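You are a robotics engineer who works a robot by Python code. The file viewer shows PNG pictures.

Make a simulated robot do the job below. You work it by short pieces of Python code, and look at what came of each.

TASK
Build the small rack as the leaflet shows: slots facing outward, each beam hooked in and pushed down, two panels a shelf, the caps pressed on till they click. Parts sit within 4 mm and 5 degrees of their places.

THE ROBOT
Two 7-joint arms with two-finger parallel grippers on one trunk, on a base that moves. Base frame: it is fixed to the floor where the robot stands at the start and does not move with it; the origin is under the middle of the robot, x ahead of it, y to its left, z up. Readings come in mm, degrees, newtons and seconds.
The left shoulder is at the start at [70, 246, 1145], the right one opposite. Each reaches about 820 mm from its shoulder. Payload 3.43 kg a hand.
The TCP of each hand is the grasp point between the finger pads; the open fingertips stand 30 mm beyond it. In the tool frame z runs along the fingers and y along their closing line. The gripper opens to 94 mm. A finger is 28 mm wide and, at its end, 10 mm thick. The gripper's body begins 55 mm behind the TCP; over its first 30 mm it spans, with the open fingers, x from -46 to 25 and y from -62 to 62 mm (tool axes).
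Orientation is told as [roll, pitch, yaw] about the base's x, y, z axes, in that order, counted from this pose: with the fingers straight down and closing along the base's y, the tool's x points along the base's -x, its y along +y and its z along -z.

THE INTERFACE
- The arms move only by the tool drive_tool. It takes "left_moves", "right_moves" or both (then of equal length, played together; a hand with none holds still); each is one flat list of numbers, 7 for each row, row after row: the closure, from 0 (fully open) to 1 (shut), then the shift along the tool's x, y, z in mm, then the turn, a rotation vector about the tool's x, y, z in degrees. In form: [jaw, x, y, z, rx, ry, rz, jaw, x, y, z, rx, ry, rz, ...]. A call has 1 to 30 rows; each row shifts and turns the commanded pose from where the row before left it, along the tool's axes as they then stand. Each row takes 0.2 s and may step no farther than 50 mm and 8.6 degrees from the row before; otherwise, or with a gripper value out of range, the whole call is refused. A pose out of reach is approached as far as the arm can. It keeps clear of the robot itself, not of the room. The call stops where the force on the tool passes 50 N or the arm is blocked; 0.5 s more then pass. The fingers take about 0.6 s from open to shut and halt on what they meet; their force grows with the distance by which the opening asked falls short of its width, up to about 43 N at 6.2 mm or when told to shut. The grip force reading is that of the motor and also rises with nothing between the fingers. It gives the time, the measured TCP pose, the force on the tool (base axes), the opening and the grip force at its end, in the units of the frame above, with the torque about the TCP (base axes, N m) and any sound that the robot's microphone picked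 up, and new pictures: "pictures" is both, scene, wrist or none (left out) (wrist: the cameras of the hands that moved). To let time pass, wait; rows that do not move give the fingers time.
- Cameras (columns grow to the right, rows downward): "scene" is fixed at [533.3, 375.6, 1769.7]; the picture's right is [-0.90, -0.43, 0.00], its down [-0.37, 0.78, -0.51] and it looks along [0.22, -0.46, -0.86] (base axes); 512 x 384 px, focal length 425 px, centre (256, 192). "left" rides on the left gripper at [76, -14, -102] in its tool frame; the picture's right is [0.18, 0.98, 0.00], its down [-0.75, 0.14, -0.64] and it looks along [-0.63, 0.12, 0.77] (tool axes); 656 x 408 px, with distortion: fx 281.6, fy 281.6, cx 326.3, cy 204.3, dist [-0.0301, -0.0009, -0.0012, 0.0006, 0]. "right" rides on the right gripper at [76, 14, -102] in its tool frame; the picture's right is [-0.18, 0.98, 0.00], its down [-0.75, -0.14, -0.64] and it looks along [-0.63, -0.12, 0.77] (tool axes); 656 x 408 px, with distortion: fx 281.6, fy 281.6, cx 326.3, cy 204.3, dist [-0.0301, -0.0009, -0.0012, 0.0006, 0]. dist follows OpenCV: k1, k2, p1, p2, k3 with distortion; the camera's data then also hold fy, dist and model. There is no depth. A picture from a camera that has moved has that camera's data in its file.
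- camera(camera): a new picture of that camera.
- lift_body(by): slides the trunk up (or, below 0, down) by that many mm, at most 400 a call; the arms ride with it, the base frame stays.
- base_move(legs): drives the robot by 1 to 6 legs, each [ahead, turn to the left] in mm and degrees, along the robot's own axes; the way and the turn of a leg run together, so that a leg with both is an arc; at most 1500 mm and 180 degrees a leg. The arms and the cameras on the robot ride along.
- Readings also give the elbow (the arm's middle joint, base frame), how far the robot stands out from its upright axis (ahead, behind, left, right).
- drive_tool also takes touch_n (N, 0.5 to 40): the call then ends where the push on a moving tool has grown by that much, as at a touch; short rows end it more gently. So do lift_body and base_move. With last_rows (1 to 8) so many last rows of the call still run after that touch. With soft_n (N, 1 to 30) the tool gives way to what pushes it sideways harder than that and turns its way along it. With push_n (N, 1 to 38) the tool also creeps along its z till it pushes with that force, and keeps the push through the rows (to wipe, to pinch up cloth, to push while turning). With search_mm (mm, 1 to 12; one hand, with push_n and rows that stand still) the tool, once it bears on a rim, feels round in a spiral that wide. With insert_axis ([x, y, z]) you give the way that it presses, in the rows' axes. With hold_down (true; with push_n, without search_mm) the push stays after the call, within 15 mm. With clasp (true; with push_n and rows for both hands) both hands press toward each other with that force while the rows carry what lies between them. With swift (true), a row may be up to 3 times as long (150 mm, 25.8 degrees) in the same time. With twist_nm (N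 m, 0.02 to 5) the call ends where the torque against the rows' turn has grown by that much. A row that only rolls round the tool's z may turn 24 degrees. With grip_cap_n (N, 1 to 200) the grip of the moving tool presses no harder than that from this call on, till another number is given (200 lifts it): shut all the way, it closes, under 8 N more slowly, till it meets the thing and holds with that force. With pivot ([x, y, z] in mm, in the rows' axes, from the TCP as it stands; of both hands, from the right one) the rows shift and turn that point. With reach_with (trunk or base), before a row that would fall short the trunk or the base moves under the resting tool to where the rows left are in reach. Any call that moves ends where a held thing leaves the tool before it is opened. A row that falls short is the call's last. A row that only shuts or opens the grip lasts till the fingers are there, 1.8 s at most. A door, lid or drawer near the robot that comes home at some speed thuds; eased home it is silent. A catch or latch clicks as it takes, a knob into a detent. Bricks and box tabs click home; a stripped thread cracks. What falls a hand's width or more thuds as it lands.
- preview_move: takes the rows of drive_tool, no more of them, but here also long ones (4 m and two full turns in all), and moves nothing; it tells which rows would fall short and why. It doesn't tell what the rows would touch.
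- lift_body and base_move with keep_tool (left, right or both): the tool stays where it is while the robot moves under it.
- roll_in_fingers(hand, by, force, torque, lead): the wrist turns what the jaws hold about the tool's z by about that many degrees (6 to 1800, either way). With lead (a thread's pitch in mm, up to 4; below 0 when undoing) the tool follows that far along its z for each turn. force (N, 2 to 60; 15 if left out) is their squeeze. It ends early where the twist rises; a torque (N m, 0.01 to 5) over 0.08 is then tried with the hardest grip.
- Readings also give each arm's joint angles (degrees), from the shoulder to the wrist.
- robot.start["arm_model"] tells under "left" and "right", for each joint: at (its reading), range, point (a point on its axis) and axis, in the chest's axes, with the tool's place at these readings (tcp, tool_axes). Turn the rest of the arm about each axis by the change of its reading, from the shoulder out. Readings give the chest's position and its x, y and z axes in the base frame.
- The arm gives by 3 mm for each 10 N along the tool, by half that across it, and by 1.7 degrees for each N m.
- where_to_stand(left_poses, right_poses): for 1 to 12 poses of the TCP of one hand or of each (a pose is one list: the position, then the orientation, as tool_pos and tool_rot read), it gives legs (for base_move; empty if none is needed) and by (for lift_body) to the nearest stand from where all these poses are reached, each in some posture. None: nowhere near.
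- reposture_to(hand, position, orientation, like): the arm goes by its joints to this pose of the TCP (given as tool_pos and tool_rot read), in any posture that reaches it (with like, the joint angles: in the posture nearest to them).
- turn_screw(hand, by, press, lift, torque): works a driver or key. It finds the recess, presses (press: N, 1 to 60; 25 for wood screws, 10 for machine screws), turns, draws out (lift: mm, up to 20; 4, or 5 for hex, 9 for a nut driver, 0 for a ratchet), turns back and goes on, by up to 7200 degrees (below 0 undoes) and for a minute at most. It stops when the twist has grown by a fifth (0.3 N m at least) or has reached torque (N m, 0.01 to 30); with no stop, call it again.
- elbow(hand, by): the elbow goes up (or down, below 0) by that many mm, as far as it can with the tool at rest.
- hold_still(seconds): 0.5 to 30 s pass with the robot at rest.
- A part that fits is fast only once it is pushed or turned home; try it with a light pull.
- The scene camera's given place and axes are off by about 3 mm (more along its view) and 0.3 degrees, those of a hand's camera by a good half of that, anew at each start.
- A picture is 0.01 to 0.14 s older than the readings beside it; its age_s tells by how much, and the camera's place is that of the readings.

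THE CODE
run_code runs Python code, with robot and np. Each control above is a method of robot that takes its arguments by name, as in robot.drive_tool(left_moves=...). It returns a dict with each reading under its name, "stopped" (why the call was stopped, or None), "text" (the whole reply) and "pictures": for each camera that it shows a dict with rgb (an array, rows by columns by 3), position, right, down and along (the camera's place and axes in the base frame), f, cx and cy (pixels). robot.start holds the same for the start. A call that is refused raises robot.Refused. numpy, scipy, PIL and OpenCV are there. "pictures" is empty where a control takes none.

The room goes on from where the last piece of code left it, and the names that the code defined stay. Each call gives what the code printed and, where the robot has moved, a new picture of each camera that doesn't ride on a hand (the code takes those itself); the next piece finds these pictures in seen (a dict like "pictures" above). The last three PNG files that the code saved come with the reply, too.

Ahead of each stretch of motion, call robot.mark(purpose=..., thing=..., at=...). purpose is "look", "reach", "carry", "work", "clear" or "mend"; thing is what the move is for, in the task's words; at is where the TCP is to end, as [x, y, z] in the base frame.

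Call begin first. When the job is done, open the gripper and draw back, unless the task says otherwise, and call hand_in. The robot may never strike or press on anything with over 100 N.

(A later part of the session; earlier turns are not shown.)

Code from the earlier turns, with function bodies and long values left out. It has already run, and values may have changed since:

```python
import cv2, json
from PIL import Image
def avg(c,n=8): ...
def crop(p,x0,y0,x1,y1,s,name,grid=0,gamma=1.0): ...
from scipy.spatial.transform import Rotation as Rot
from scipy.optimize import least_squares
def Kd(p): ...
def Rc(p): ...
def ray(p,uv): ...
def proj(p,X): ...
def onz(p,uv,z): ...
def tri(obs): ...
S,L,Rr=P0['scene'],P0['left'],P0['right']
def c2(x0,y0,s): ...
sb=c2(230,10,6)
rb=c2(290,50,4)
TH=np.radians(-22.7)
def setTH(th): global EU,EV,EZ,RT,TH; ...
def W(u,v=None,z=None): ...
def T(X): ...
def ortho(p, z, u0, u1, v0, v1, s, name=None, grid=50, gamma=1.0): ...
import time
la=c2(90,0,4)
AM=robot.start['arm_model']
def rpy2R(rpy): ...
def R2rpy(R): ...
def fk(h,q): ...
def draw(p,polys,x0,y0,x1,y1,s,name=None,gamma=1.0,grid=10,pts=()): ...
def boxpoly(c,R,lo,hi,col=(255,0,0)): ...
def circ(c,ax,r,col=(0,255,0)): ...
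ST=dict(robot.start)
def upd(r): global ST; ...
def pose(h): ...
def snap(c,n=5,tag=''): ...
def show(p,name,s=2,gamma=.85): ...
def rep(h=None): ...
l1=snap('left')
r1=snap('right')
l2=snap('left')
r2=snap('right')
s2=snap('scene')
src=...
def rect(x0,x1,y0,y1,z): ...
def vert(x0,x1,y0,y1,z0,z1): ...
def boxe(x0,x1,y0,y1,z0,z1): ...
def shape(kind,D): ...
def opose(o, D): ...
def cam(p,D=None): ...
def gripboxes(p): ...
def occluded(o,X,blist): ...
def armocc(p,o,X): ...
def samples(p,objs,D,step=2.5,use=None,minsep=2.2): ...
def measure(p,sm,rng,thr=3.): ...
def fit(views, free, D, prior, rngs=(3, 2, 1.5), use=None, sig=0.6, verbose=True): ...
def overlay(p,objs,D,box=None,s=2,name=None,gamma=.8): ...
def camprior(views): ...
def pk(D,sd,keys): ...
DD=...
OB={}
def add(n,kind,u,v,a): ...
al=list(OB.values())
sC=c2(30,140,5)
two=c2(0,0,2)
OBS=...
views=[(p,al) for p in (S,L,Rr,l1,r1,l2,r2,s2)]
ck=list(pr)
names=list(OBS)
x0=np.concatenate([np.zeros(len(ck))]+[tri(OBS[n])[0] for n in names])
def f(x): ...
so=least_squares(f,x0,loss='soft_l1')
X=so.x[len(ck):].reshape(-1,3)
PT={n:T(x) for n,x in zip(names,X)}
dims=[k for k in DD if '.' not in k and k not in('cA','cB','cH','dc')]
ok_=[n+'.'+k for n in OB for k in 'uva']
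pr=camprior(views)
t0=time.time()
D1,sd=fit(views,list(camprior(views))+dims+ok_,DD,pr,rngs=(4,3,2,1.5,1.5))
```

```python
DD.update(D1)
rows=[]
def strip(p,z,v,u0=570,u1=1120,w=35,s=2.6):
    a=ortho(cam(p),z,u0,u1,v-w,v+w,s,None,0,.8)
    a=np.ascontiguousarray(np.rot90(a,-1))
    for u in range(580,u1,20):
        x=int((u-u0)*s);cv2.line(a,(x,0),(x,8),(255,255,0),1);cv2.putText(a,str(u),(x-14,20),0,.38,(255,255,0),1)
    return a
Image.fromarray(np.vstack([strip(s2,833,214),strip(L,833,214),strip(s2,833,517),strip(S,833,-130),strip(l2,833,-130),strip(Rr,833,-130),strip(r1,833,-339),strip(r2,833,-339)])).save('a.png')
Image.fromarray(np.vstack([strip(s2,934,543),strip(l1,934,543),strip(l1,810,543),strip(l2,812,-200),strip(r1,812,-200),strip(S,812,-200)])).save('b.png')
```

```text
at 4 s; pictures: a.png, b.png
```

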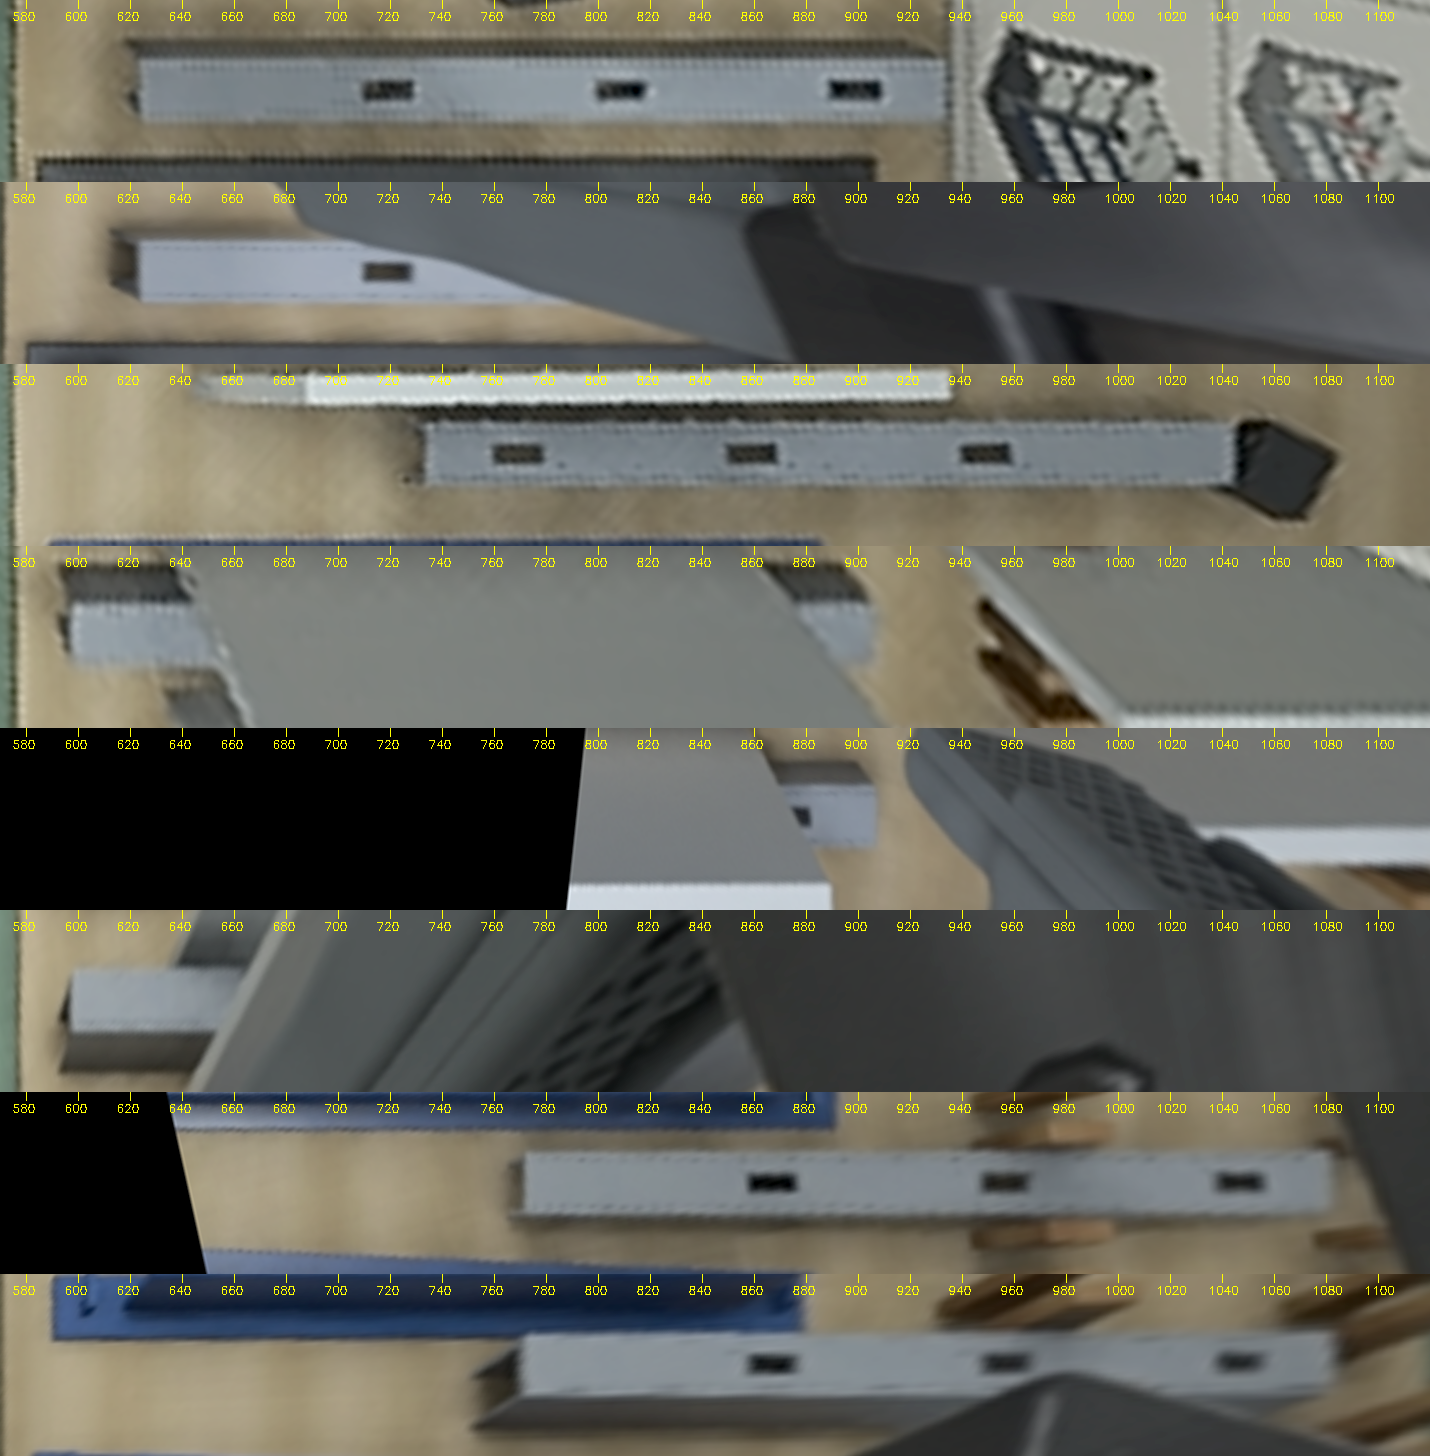

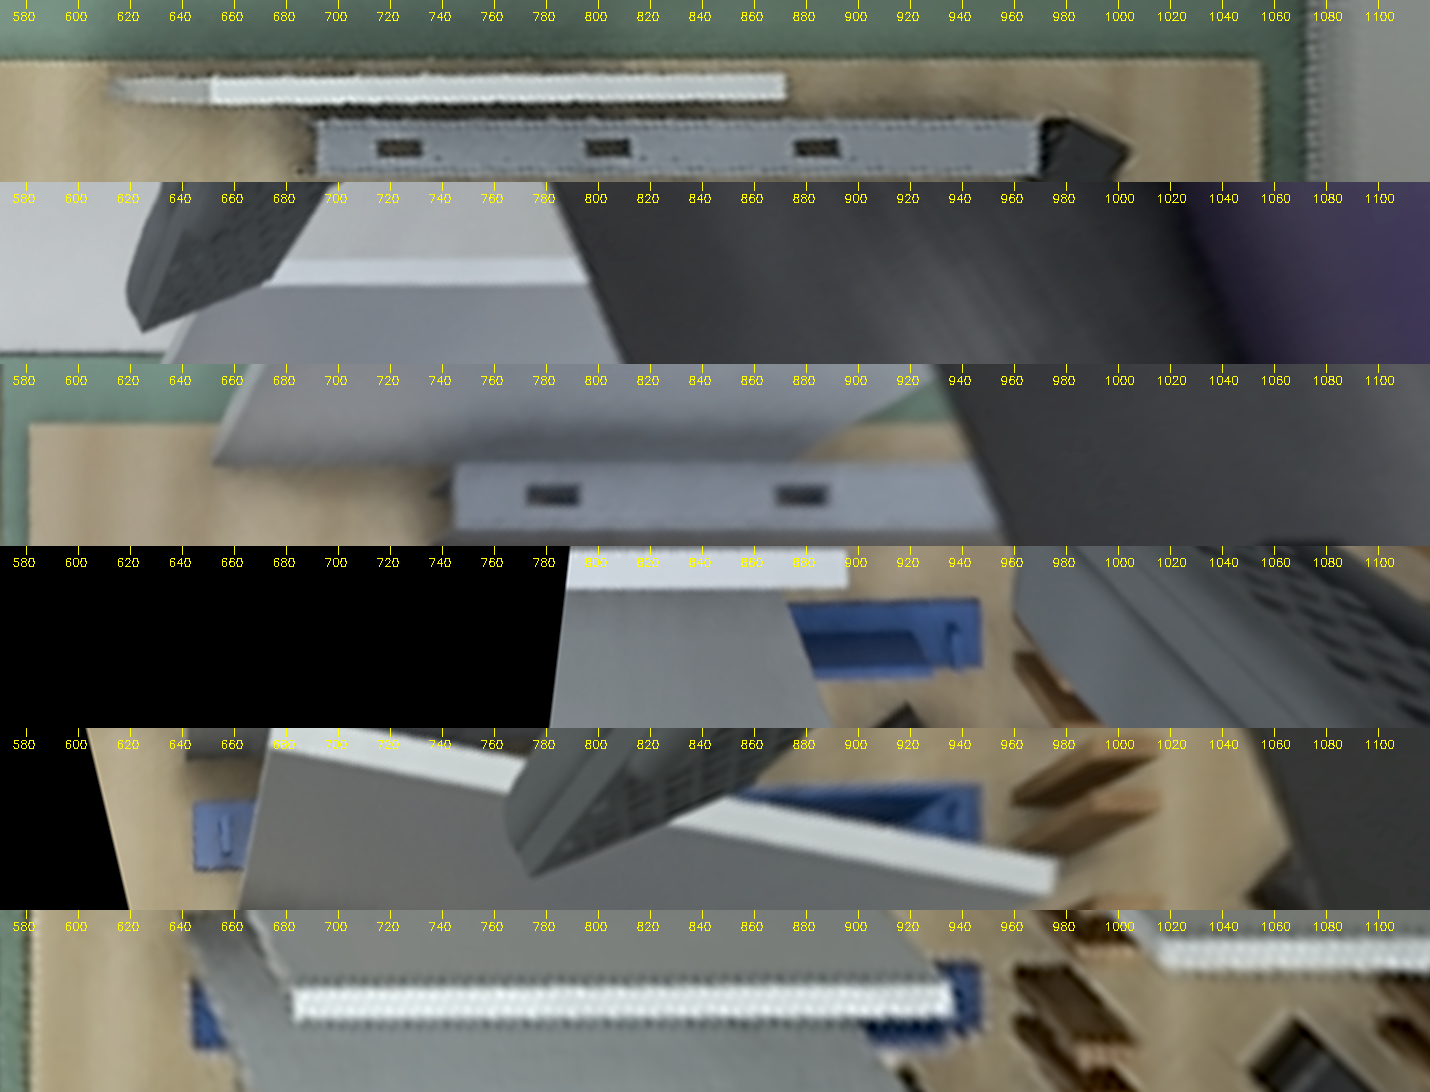

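```python
DD.update({'pL':310,'s0':95,'A_.u':623.3,'B_.u':1043.7,'n1.u':761.5,'m4.v':-202.5,'m4.a':181.2,'pD':23.5,'lL':252})
def dprior():
    pr=camprior(views)
    for k in dims: pr[k]=(DD[k],3)
    for k in('bT','mT','lT','sW'): pr[k]=(DD[k],.7)
    return pr
D1,sd=fit(views,list(camprior(views))+dims+ok_,DD,dprior(),rngs=(2.5,1.5,1.5))
pk(D1,sd,dims)
for n in OB: pk(D1,sd,[n+'.'+k for k in 'uva'])
pk(D1,sd,[k for k in ck if k[0]!='p'])
DD.update(D1)
for p in (L,Rr,l1,r1,l2,r2):
    st=p['st'];h=p['cam'];R=rpy2R(st[h+'_tool_rot'])
    print(h,R.T@(p['position']-np.array(st[h+'_tool_pos'])),np.round(Rot.from_matrix(Rc(p)@R).as_rotvec(degrees=True),2).tolist(),[round(DD['p%d.%s'%(p['id'],k)],2) for k in('x','y','z','rx','ry','rz')])
a=ortho(cam(r1),850,920,1130,-420,-200,4,None,10,.7);b=ortho(cam(l2),850,920,1130,-420,-200,4,None,10,.7)
Image.fromarray(np.hstack([a,b])).save('a.png')
```

```text
rng 2.5 n 8708 med [(0, 1668, 0.09), (1, 509, 0.15), (2, 832, 0.12), (3, 1463, 0.14), (4, 1536, 0.14), (6, 935, 0.13), (7, 446, 0.22), (8, 1319, 0.09)]
rng 1.5 n 8592 med [(0, 1661, 0.08), (1, 504, 0.14), (2, 822, 0.11), (3, 1438, 0.13), (4, 1492, 0.14), (6, 927, 0.13), (7, 440, 0.2), (8, 1308, 0.08)]
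rng 1.5 n 8594 med [(0, 1663, 0.08), (1, 503, 0.14), (2, 818, 0.12), (3, 1440, 0.13), (4, 1491, 0.14), (6, 927, 0.13), (7, 440, 0.2), (8, 1312, 0.08)]
zt 809.94(1.48), bL 328.79(0.71), bW 248.93(0.57), bT 4.97(0.27), sU 279.92(0.57), sV 200.18(0.43), sA 31.88(0.18), sB 31.76(0.19), sH 44.63(0.30), sW 3.61(0.12), pL 310.31(0.73), pW 24.05(0.16), pD 23.04(0.20), s0 95.46(0.67), sP 90.00(3.00), slL 19.49(0.98), slW 7.46(0.25), mL 304.24(0.65), mW 26.15(0.18), mT 1.18(0.28), lL 249.29(1.04), lY -1.11(0.17), lT 2.67(0.29), lH 23.78(0.56), nL 220.25(0.49), nT 9.90(0.12), nH 123.85(0.31)
B.u 754.22(1.17), B.v 55.93(0.97), B.a 0.04(0.09)
A_.u 623.65(1.16), A_.v 214.76(1.06), A_.a -0.09(0.10)
B_.u 1044.13(1.85), B_.v 517.57(1.74), B_.a 180.02(0.15)
C_.u 597.26(1.07), C_.v -129.53(0.87), C_.a 0.11(0.11)
D_.u 771.68(1.24), D_.v -339.35(1.06), D_.a 0.12(0.18)
m1.u 746.55(1.33), m1.v 353.99(1.26), m1.a 0.02(0.15)
m2.u 746.78(1.38), m2.v 411.90(1.34), m2.a 0.02(0.14)
m3.u 746.89(1.42), m3.v 469.98(1.42), m3.a 0.05(0.15)
m4.u 796.30(1.24), m4.v -203.15(1.00), m4.a 181.45(0.14)
m5.u 753.77(1.18), m5.v -301.66(1.00), m5.a 0.09(0.15)
m6.u 744.76(1.20), m6.v -379.54(1.04), m6.a -2.32(0.16)
n1.u 761.71(1.48), n1.v 543.90(1.53), n1.a 0.42(0.16)
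n2.u 755.45(1.27), n2.v 295.26(1.17), n2.a 0.16(0.13)
n3.u 750.65(1.13), n3.v -104.79(0.93), n3.a 0.25(0.17)
n4.u 750.97(1.14), n4.v -165.64(0.93), n4.a 3.30(0.16)
n5.u 769.99(1.16), n5.v -251.84(0.98), n5.a -10.70(0.15)
n6.u 1041.80(1.97), n6.v -88.85(1.24), n6.a -0.02(0.35)
right.tx 0.85(1.04), right.ty 0.54(1.06), right.tz 2.09(1.34), right.rx -0.08(0.08), right.ry 0.09(0.08), right.rz -0.07(0.08), left.tx 0.10(1.01), left.ty 1.09(1.06), left.tz 1.53(1.35), left.rx -0.07(0.08), left.ry 0.03(0.07), left.rz 0.03(0.07), scene.tx 1.57(1.66), scene.ty -0.24(1.61), scene.tz -0.35(1.87), scene.rx 0.10(0.08), scene.ry 0.16(0.08), scene.rz 0.19(0.08)
left [  75.   -14.  -103.4] [33.34, 27.63, -76.08] [np.float64(-0.25), np.float64(0.56), np.float64(0.35), np.float64(-0.0), np.float64(0.0), np.float64(0.05)]
right [  77.3   13.4 -103.1] [28.87, 34.97, -96.02] [np.float64(0.74), np.float64(0.49), np.float64(0.1), np.float64(-0.01), np.float64(-0.05), np.float64(0.02)]
left [  77.2  -15.4 -103.5] [33.39, 27.54, -76.0] [np.float64(0.22), np.float64(-0.24), np.float64(-0.24), np.float64(0.0), np.float64(0.0), np.float64(0.01)]
right [  76.    13.3 -105.2] [28.9, 35.07, -95.98] [np.float64(-0.64), np.float64(-0.11), np.float64(-0.21), np.float64(0.03), np.float64(0.05), np.float64(0.02)]
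left [  76.   -14.4 -103.7] [33.23, 27.55, -75.72] [np.float64(0.07), np.float64(-0.37), np.float64(-0.06), np.float64(0.0), np.float64(-0.02), np.float64(-0.07)]
right [  74.4   13.1 -103.8] [28.97, 34.83, -95.89] [np.float64(-0.04), np.float64(-0.27), np.float64(0.05), np.float64(-0.02), np.float64(-0.01), np.float64(-0.02)]
at 4 s; pictures: a.png
```

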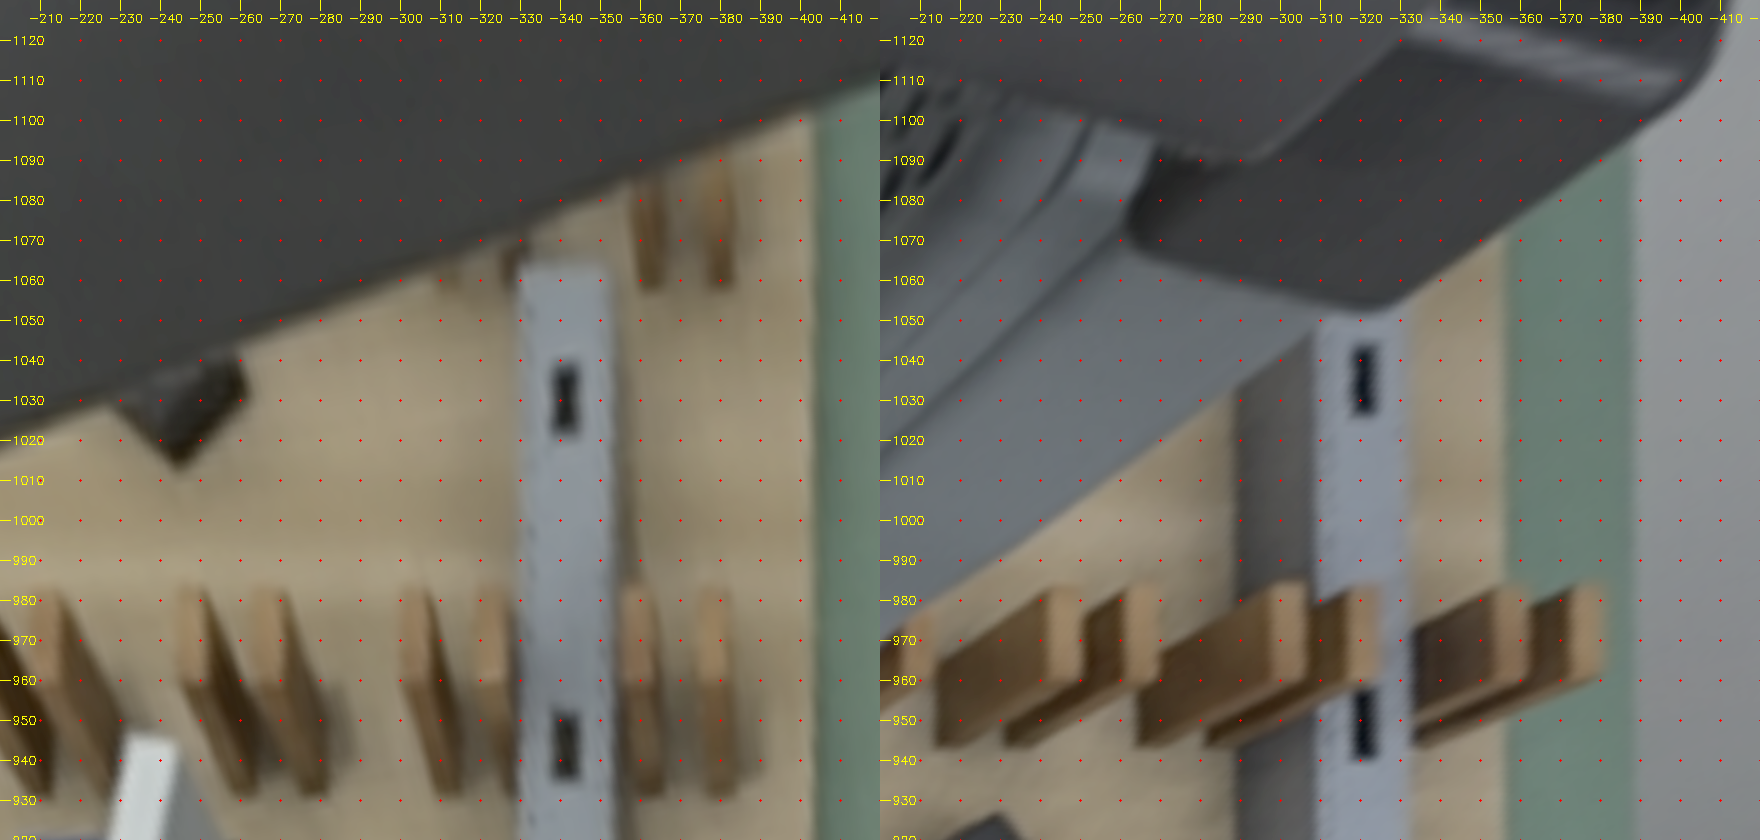

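```python
src2=r'''
from scipy.spatial.transform import Slerp
def ori(z,x):
    # axes given in bench coordinates -> base-frame tool matrix
    z=W(z);z=z/np.linalg.norm(z);x=W(x);x=x-z*(x@z);x/=np.linalg.norm(x);return np.stack([x,np.cross(z,x),z],1)
def rot(ax,deg): return Rot.from_rotvec(W(ax)/np.linalg.norm(ax)*np.radians(deg)).as_matrix()
U_,V_,Z_=np.eye(3)
def down(yaw=0,tilt=0):
    # fingers down, camera toward the robot at yaw 0; tilt>0 swings the fingertips toward +u
    return rot(V_,-tilt)@rot(Z_,yaw)@ori(-Z_,-U_)
def jaw(mm): return float(np.clip(1-mm/94.,0,1))
JAW={'left':0.,'right':0.}; CMD={}
def cur(h): return CMD[h] if h in CMD else pose(h)
def dense(start,wps,v=220,w=40):
    # wps: dict(p=uvz,R=,j=,v=,w=); returns arrays on a fine time grid (dt=0.02)
    p0,R0_,j0=start;ts=[0];ps=[p0];Rs=[R0_];js=[j0]
    for wp in wps:
        p=W(wp['p']) if wp.get('p') is not None else ps[-1];R=wp.get('R',Rs[-1]);j=wp.get('j',js[-1])
        ang=np.degrees(Rot.from_matrix(Rs[-1].T@R).magnitude())
        dt=max(np.linalg.norm(p-ps[-1])/wp.get('v',v),ang/wp.get('w',w),wp.get('t',.02))
        ts.append(ts[-1]+dt);ps.append(p);Rs.append(R);js.append(j)
    return np.array(ts),np.array(ps),Rot.from_matrix(np.array(Rs)),np.array(js)
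def sample(dn,Tt,blend):
    ts,ps,Rs,js=dn;n=max(1,int(np.ceil((Tt+blend)/.2-1e-6)));k=ts[-1]/(n*.2-blend);sl=Slerp(ts,Rs);out=[]
    for i in range(1,n+1):
        tt=np.clip((i*.2-np.linspace(0,blend,21))*k,0,ts[-1])
        p=np.array([np.interp(tt,ts,ps[:,a]).mean() for a in range(3)])
        out.append((p,sl(tt).mean().as_matrix(),float(np.interp(tt,ts,js).mean())))
    return out
def torows(start,seq):
    p,R=start[:2];rows=[]
    for q,Q,j in seq:
        rows.append([float(np.clip(j,0,1))]+list(R.T@(q-p))+list(Rot.from_matrix(R.T@Q).as_rotvec(degrees=True)));p,R=q,Q
    return np.array(rows)
def plan(left=None,right=None,v=220,w=40,blend=.5):
    dn={h:dense((*cur(h),JAW[h]),x,v,w) for h,x in(('left',left),('right',right)) if x}
    Tt=max(d[0][-1] for d in dn.values())
    return {h:sample(d,Tt,blend) for h,d in dn.items()}
def run(pl,pictures='none',quiet=False,**kw):
    rows={h:torows(cur(h),s) for h,s in pl.items()};n=len(next(iter(rows.values())))
    nch=int(np.ceil(n/30));cuts=np.linspace(0,n,nch+1).round().astype(int)
    for a,b in zip(cuts[:-1],cuts[1:]):
        r=upd(robot.drive_tool(**{h+'_moves':[float(x) for x in rr[a:b].ravel()] for h,rr in rows.items()},pictures=pictures,**kw))
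        for h in pl:
            JAW[h]=pl[h][b-1][2]
            if r['stopped'] or any(k in kw for k in('push_n','soft_n','search_mm')): CMD.pop(h,None)
            else: CMD[h]=pl[h][b-1][:2]
        extra=[l for l in r['text'].split('\n') if not any(l.startswith(k) for k in('t:','left_','right_','trunk','robot x','stands','chest'))]
        if extra: print('>>',extra)
        if r['stopped']: break
    for h in pl:
        p,R=pose(h);q,Q=pl[h][-1][:2]
        if not quiet: print(h,'err',T(p-q),np.round(T(Rot.from_matrix(R@Q.T).as_rotvec(degrees=True)),2).tolist());rep(h)
    return r
def go(left=None,right=None,v=220,w=40,blend=.5,**kw): return run(plan(left,right,v,w,blend),**kw)
def prev(pl):
    rows={h:torows(cur(h),s) for h,s in pl.items()};n=len(next(iter(rows.values())))
    if n>30:
        idx=np.linspace(0,n-1,30).round().astype(int);rows={h:torows(cur(h),[s[i] for i in idx]) for h,s in pl.items()}
    r=robot.preview_move(**{h+'_moves':[float(x) for x in rr.ravel()] for h,rr in rows.items()});print(n,'rows:',r['text']);return r
def chest(base=None):
    if base is None:
        x,y,hd=ST['robot x, y, heading'];z=ST['chest position'][2];return np.array([x,y,z]),Rot.from_rotvec([0,0,np.radians(hd)]).as_matrix()
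    return W(base[0],base[1],base[3]),Rot.from_rotvec([0,0,np.radians(base[2])+TH]).as_matrix()
def ik(h,p,R,q0,base=None,it=40,mid=0.0):
    C,A=chest(base);p=A.T@(p-C);R=A.T@R;q=np.array(q0,float);rg=np.array(AM[h]['range'])
    for i in range(it):
        t,Q,pts,axs=fk(h,q);e=np.concatenate([p-t,300*Rot.from_matrix(R@Q.T).as_rotvec()])
        if np.linalg.norm(e)<.05 and (mid==0 or i>2): break
        J=np.vstack([np.cross(axs,t-pts).T,300*axs.T]);d=np.minimum(q-rg[:,0],rg[:,1]-q);Wt=np.diag(np.clip(d/25,.05,1))
        Jp=Wt@J.T@np.linalg.inv(J@Wt@J.T+np.eye(6)*25);dq=np.degrees(Jp@e)
        if mid and i<3: dq+=(np.eye(7)-Jp@J)@(mid*(rg.mean(1)-q))
        dq*=min(1,12/max(np.abs(dq).max(),1e-9));q=np.clip(q+dq,rg[:,0],rg[:,1])
    t,Q,pts,axs=fk(h,q)
    return q,float(np.linalg.norm(e)),T(pts@A.T+C)
def simq(pl,base=None,q0=None,every=5):
    out={}
    for h,s in pl.items():
        q=np.array(ST[h+'_joint angles'] if q0 is None else q0[h]);
        for i,(p,R,j) in enumerate(s):
            q,e,pts=ik(h,p,R,q,base)
            if i%every==every-1 or i==len(s)-1 or e>1: print(h,i,np.round(q).astype(int),'e%.1f'%e,'elbow',pts[3].round(),'wrist',pts[5].round())
        out[h]=q
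    return out
def grip(h,mm=0,**kw):
    j=jaw(mm);r=upd(robot.drive_tool(**{h+'_moves':[j,0,0,0,0,0,0]},pictures='none',**kw));JAW[h]=j
    print(h,'grip',ST[h+'_opening'],ST[h+'_grasp_force'],'F',T(ST[h+'_wrist_force']),'stopped',r['stopped']);return r
def mark(pur,thing,p): robot.mark(purpose=pur,thing=thing,at=[float(round(x,1)) for x in W(p)])
def tcpcam(p):
    # tool pose as the hand camera's own data give it
    h=p['cam'];Rt_=rpy2R(p['st'][h+'_tool_rot']);return T(p['position']-Rt_@np.array([76,-14 if h=='left' else 14,-102.]))
'''
exec(src2)
o,v=ray(cam(s2),(81,94)); 
bl=T(onz(cam(s2),(146,196),810));br=T(onz(cam(s2),(263.5,112),810));print(bl,br)
k=(bl[1]-T(o)[1])/T(v)[1];print('leaflet top',T(o+k*v))
o,v=ray(cam(s2),(225,11));k=(br[1]-T(o)[1])/T(v)[1];print('leaflet top',T(o+k*v))
for sg in(1,-1):
    pl=plan(left=[dict(p=(875,300,1060),R=down(-15+sg*90+0)),dict(p=(930,517,990),R=down(180),j=jaw(44))])
    prev(pl);simq(pl)
```

```text
[949.1 390.2 810. ] [954.6 -31.2 810. ]
leaflet top [1103.3  390.2 1065.6]
leaflet top [1106.9  -31.2 1067.4]
27 rows: every row is in reach
left 4 [149   4   8  83  14 -79  61] e0.0 elbow [ 573.  252. 1377.] wrist [ 865.  125. 1272.]
left 9 [152   6  -8  89  18 -74  81] e0.0 elbow [ 563.  275. 1386.] wrist [ 872.  240. 1257.]
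left 14 [148   8 -22  86  26 -72 104] e0.0 elbow [ 582.  288. 1372.] wrist [ 885.  340. 1237.]
left 19 [139  13 -32  76  35 -74 132] e0.0 elbow [ 618.  306. 1337.] wrist [ 906.  422. 1211.]
left 24 [126  21 -40  59  45 -81 164] e0.0 elbow [ 651.  340. 1283.] wrist [ 927.  504. 1184.]
left 26 [123  22 -42  56  49 -83 169] e0.0 elbow [ 656.  344. 1270.] wrist [ 930.  517. 1180.]
24 rows: every row is in reach
left 4 [146  15  21  83  -1 -82  14] e0.0 elbow [ 592.  296. 1363.] wrist [ 865.  123. 1272.]
left 9 [149  35  21  89 -18 -86 -24] e0.0 elbow [ 588.  395. 1338.] wrist [ 871.  234. 1258.]
left 14 [147  53  23  86 -30 -95 -66] e0.0 elbow [ 578.  469. 1283.] wrist [ 886.  345. 1235.]
left 19 [ 136   63   32   70  -36  -99 -117] e0.0 elbow [ 582.  494. 1232.] wrist [ 915.  456. 1200.]
left 23 [ 125   63   37   56  -35  -99 -150] e0.0 elbow [ 597.  488. 1211.] wrist [ 930.  517. 1180.]
at 4 s; pictures: scene
```

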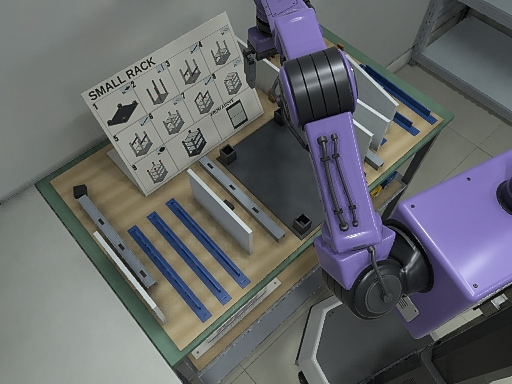

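```python
def Rside(side,tilt,camtop):
    # gripper holding an upright post from outside; side=+1 left, -1 right
    z=np.array([0,-side*np.cos(np.radians(tilt)),-np.sin(np.radians(tilt))])
    return ori(z,Z_ if camtop else -Z_)
w1=[dict(p=(875,300,1060),R=down(-105)),dict(p=(930,517,990),R=down(180),j=jaw(44)),dict(p=(935,517,843)),dict(p=(935,500,1000)),dict(p=(800,70,1000)),dict(p=(800,70,848)),
    dict(p=(689,70,848),R=down(180,15)),dict(p=(720,90,950)),dict(p=(894,180,1100),R=Rside(1,15,False)),dict(p=(894,180,1040))]
pl=plan(left=w1);simq(pl,every=6);
_=prev(pl)
```

```text
left 5 [147  19  21  85  -5 -83   5] e0.0 elbow [ 593.  319. 1361.] wrist [ 866.  148. 1269.]
left 11 [149  44  21  89 -24 -90 -43] e0.0 elbow [ 581.  435. 1316.] wrist [ 875.  286. 1251.]
left 17 [ 140   61   29   76  -35  -99 -101] e0.0 elbow [ 579.  491. 1245.] wrist [ 906.  423. 1210.]
left 23 [ 114   62   38   54  -37  -87 -156] e0.0 elbow [ 610.  482. 1185.] wrist [ 933.  517. 1099.]
left 29 [ 131   63   36   66  -37  -99 -141] e0.0 elbow [ 591.  490. 1223.] wrist [ 924.  464. 1188.]
left 35 [ 136   49   38   99  -38  -87 -107] e0.0 elbow [ 609.  440. 1275.] wrist [ 846.  218. 1190.]
left 41 [120  26  42  98 -45 -66 -94] e0.0 elbow [ 665.  324. 1258.] wrist [ 799.   70. 1085.]
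left 47 [142  25  34 127 -65 -52 -70] e0.0 elbow [ 609.  337. 1341.] wrist [ 673.   91. 1121.]
left 53 [139  51  36 109 -25 -65 -87] e0.0 elbow [ 599.  452. 1275.] wrist [ 805.  204. 1179.]
left 59 [129  62  42  90   9 -73 -82] e0.0 elbow [ 595.  484. 1226.] wrist [ 882.  320. 1166.]
left 65 [117  65  45  84  26 -69 -84] e0.0 elbow [ 600.  490. 1191.] wrist [ 894.  364. 1089.]
66 rows: every row is in reach
at 4 s; pictures: scene
```

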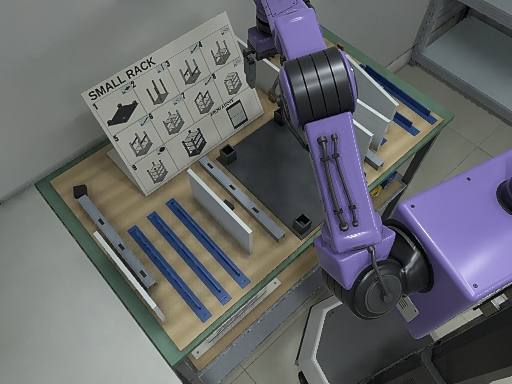

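```python
mark('reach','post (leftmost)',(935,517.5,843))
go(left=[dict(p=(875,290,1060),R=down(-105),j=jaw(70)),dict(p=(933,517,985),R=down(180),j=jaw(44)),dict(p=(935,517.5,915),v=150)])
l3=snap('left');s3=snap('scene');print(tcpcam(l3))
overlay(l3,al,DD,name='a.png');show(s3,'b.png',3)
```

```text
>> ["left joints allow a turn about the tool's z of: [20.0, -360.0]"]
left err [-1.4  0.5 -0.1] [-0.1, -0.1, -0.0]
left uvz [933.6 518.  914.9] z [0.002, -0.002, -1.0] x [1.0, 0.0, 0.002] F [ 0.1  0.2 -0.7] M [-0.04, 0.0, 0.03] open 45.2 0.0 q [114.3, 60.2, 36.2, 52.5, -34.3, -86.7, -157.4]
t 10.2 base [266.4  65.5] -15.7 chest z 1144.3 stopped None
[933.8 517.8 915.4]
at 10 s; pictures: scene, a.png, b.png
```

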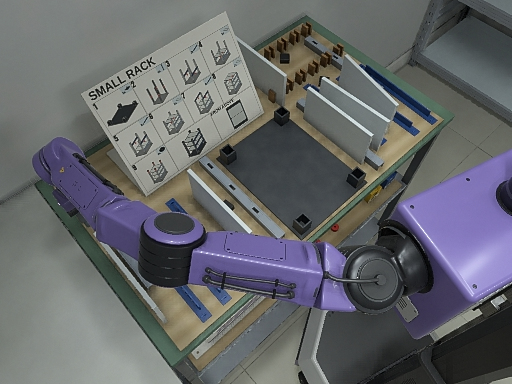

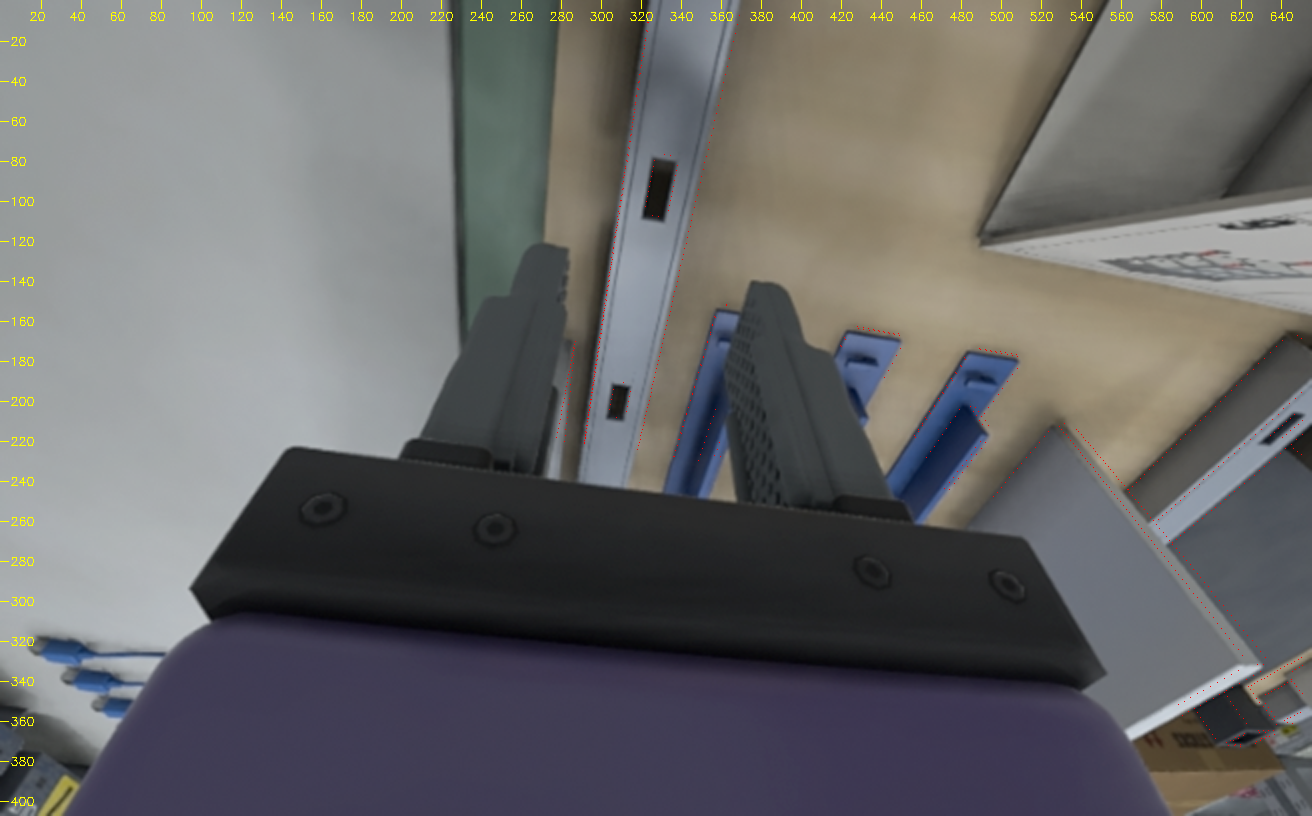

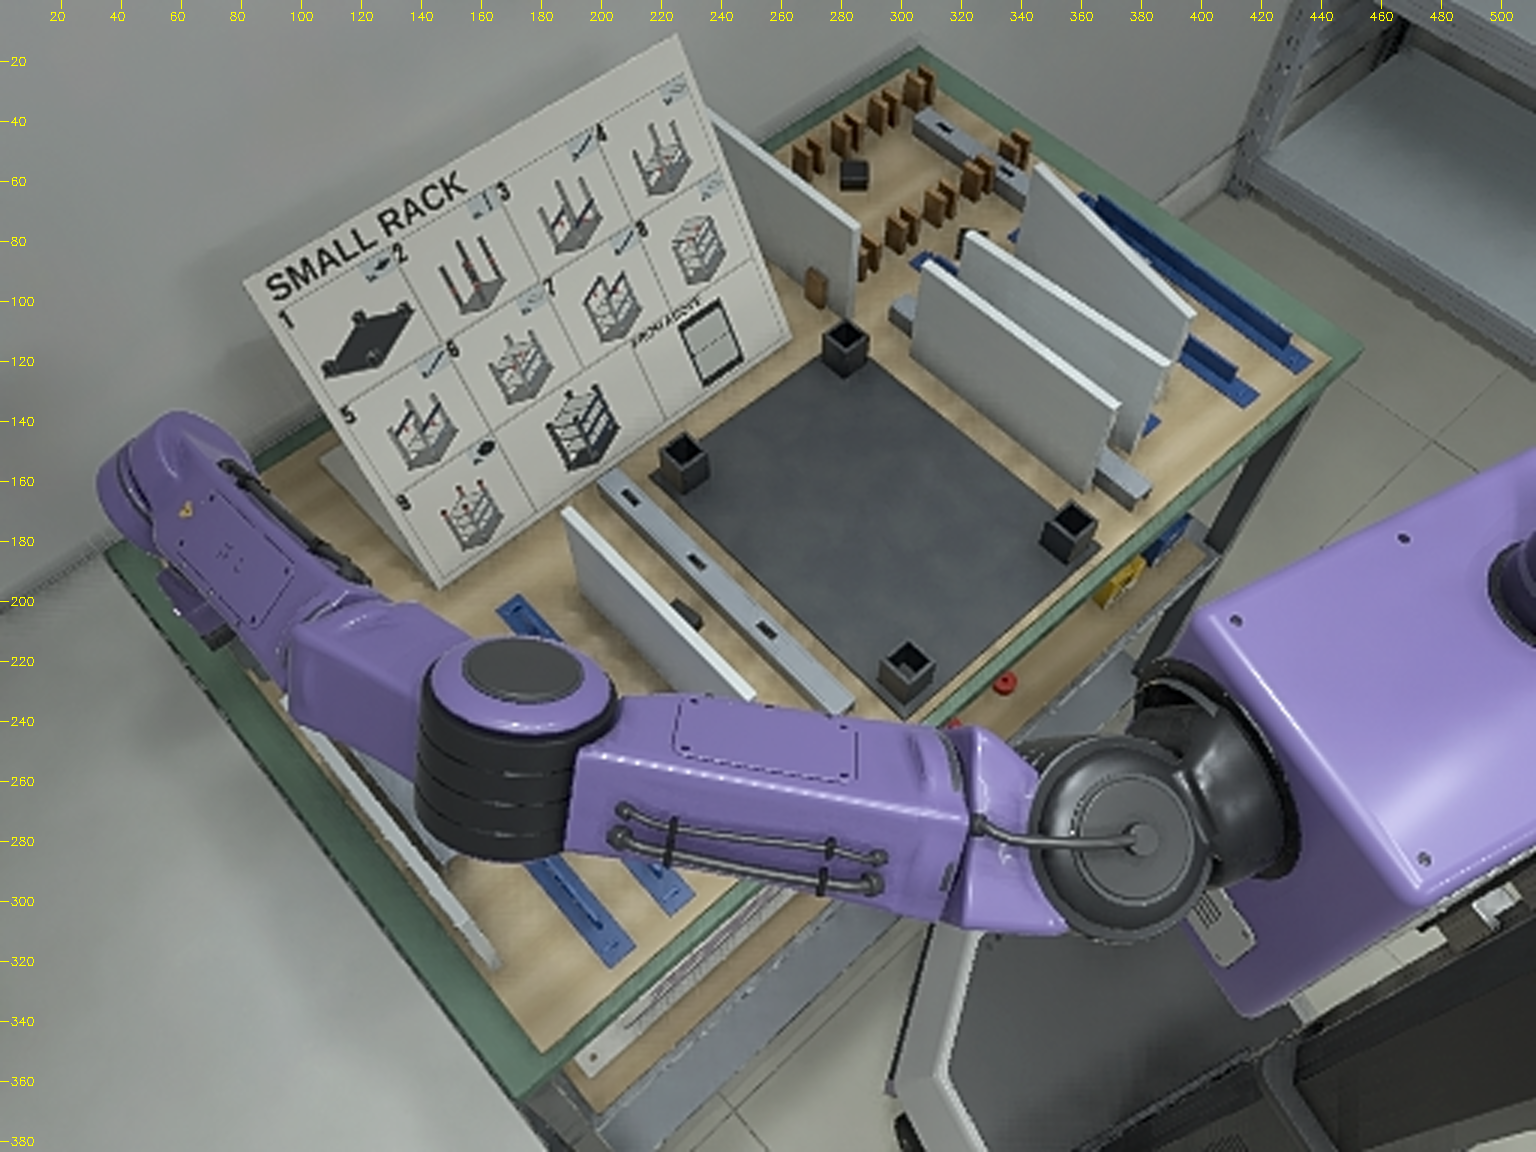

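```python
views.append((l3,al));views[7]=(s3,al)
def refit(rngs=(2.5,1.5,1.5),keys=None):
    global sd
    pr=dprior();keys=ok_ if keys is None else keys
    D1,sd=fit(views,list(camprior(views))+dims+keys,DD,pr,rngs=rngs);DD.update(D1)
    pk(D1,sd,dims);pk(D1,sd,[k for k in ck if k[0]!='p'])
    print('; '.join('%s %.1f %.1f %.2f'%(n,D1[n+'.u'],D1[n+'.v'],D1[n+'.a']) for n in OB if n+'.a' in D1))
refit((4,2.5,1.5,1.5))
print([round(DD['p%d.%s'%(l3['id'],k)],2) for k in('x','y','z','rx','ry','rz')])
im1=draw(l3,[],410,155,460,205,14,gamma=.7); im2=draw(l3,[],465,165,515,215,14,gamma=.7)
Image.fromarray(np.hstack([im1,im2])).save('a.png')
overlay(l3,al,DD,(240,0,656,260),3.5,'b.png');
```

```text
rng 4 n 9177 med [(0, 1670, 0.09), (1, 507, 0.16), (2, 831, 0.14), (3, 1458, 0.14), (4, 1523, 0.15), (6, 938, 0.15), (7, 446, 0.24), (10, 1018, 0.11), (9, 786, 0.27)]
rng 2.5 n 9178 med [(0, 1654, 0.08), (1, 520, 0.16), (2, 852, 0.13), (3, 1443, 0.15), (4, 1488, 0.15), (6, 944, 0.13), (7, 455, 0.22), (10, 1016, 0.1), (9, 806, 0.28)]
rng 1.5 n 9188 med [(0, 1689, 0.08), (1, 518, 0.16), (2, 856, 0.12), (3, 1423, 0.15), (4, 1501, 0.14), (6, 937, 0.12), (7, 448, 0.21), (10, 1011, 0.09), (9, 805, 0.26)]
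rng 1.5 n 9152 med [(0, 1660, 0.08), (1, 520, 0.16), (2, 848, 0.12), (3, 1435, 0.14), (4, 1504, 0.14), (6, 937, 0.13), (7, 445, 0.2), (10, 1009, 0.09), (9, 794, 0.26)]
zt 810.14(1.25), bL 328.75(0.52), bW 248.79(0.44), bT 5.04(0.22), sU 279.83(0.37), sV 200.15(0.32), sA 31.86(0.17), sB 31.73(0.18), sH 44.67(0.25), sW 3.60(0.12), pL 310.33(0.57), pW 24.02(0.14), pD 23.14(0.15), s0 95.35(0.56), sP 90.08(0.54), slL 19.78(0.34), slW 7.48(0.15), mL 304.17(0.42), mW 26.21(0.16), mT 1.23(0.22), lL 249.08(1.01), lY -1.22(0.16), lT 2.36(0.27), lH 23.73(0.51), nL 220.20(0.33), nT 9.90(0.11), nH 123.82(0.21)
right.tx 1.11(0.96), right.ty 0.35(1.03), right.tz 1.79(1.26), right.rx -0.08(0.07), right.ry 0.11(0.07), right.rz -0.09(0.06), left.tx 0.29(0.46), left.ty 0.57(0.84), left.tz 0.75(1.01), left.rx -0.11(0.06), left.ry 0.08(0.05), left.rz 0.01(0.06), scene.tx 2.23(1.47), scene.ty -0.21(1.46), scene.tz -0.73(1.47), scene.rx 0.08(0.07), scene.ry 0.15(0.07), scene.rz 0.16(0.06)
B 753.5 56.1 0.07; A_ 622.9 214.9 -0.07; B_ 1043.2 517.9 180.06; C_ 596.7 -129.4 0.16; D_ 771.1 -339.1 0.18; m1 745.7 354.0 -0.02; m2 745.9 411.9 0.01; m3 746.0 470.1 0.11; m4 795.7 -202.8 181.48; m5 753.2 -301.4 0.14; m6 744.2 -379.2 -2.31; n1 760.7 544.1 0.49; n2 754.6 295.4 0.22; n3 750.0 -104.5 0.26; n4 750.3 -165.4 3.33; n5 769.4 -251.5 -10.68; n6 1041.3 -88.6 -0.14
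[np.float64(0.14), np.float64(-0.08), np.float64(0.36), np.float64(-0.03), np.float64(0.04), np.float64(0.05)]
at 10 s; pictures: a.png, b.png
```

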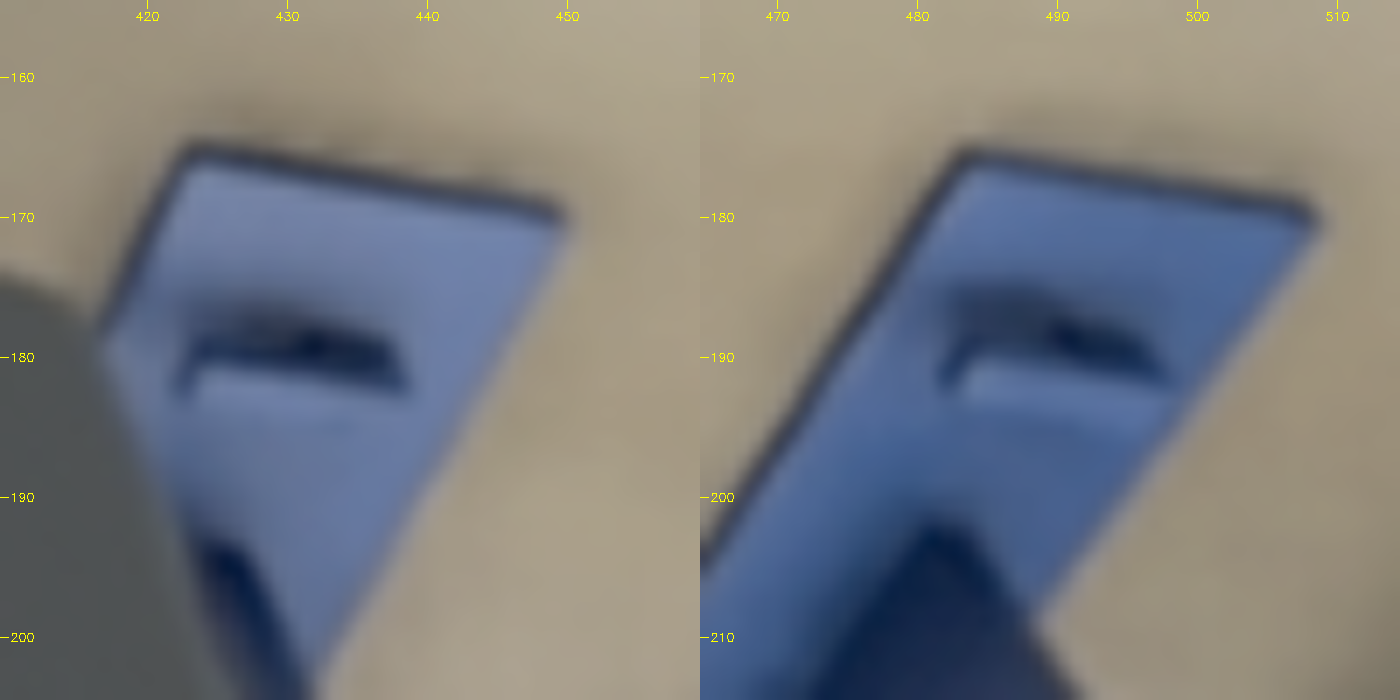

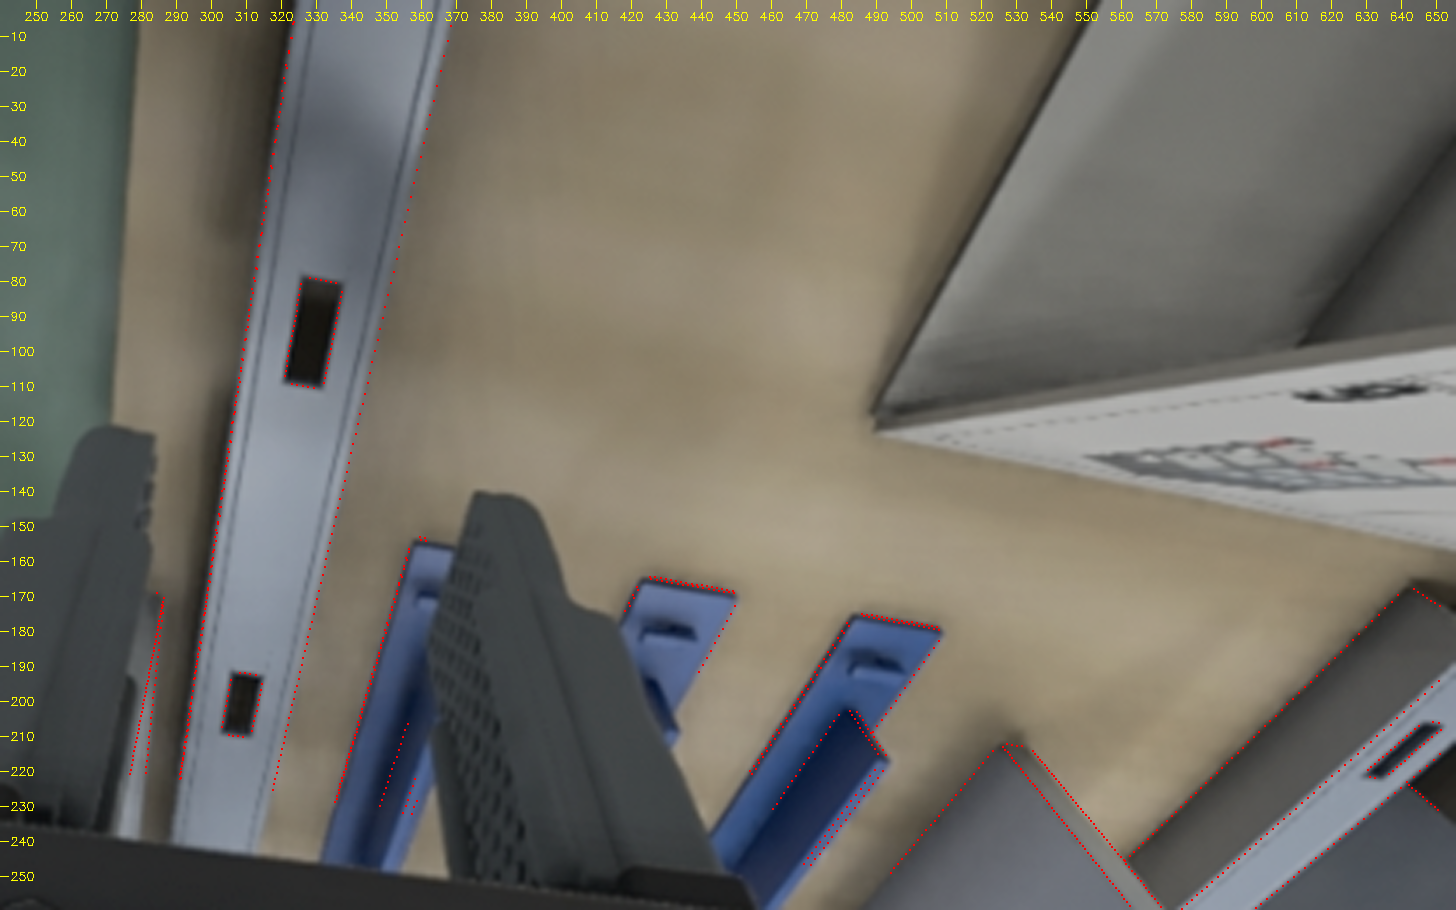

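```python
go(left=[dict(p=(936,517.5,844),v=110)],blend=.4)
F0=np.array(ST['left_wrist_force'])
grip('left',0);rep('left')
l4=snap('left');print(tcpcam(l4));overlay(l4,al,DD,name='a.png')
```

```text
>> ["left joints allow a turn about the tool's z of: [10.0, -360.0]"]
left err [-0.7 -0.3  1.3] [-0.1, -0.1, -0.0]
left uvz [935.3 517.2 845.3] z [0.002, -0.002, -1.0] x [1.0, 0.0, 0.002] F [ 0.  -0.1 -0.2] M [-0.01, -0.01, 0.01] open 45.2 0.0 q [101.9, 56.8, 37.4, 47.0, -31.6, -77.2, -164.0]
t 11.8 base [266.4  65.5] -15.7 chest z 1144.3 stopped None
left grip 23.2 43.1 F [-0.9 -0.5 -0.3] stopped None
left uvz [935.3 517.2 844.9] z [0.002, -0.002, -1.0] x [1.0, 0.0, 0.002] F [-0.9 -0.5 -0.3] M [0.0, -0.01, -0.02] open 23.2 43.1 q [101.8, 56.8, 37.4, 46.9, -31.6, -77.2, -164.1]
t 12.4 base [266.4  65.5] -15.7 chest z 1144.3 stopped None
[935.8 516.6 845.3]
at 12 s; pictures: scene, a.png
```

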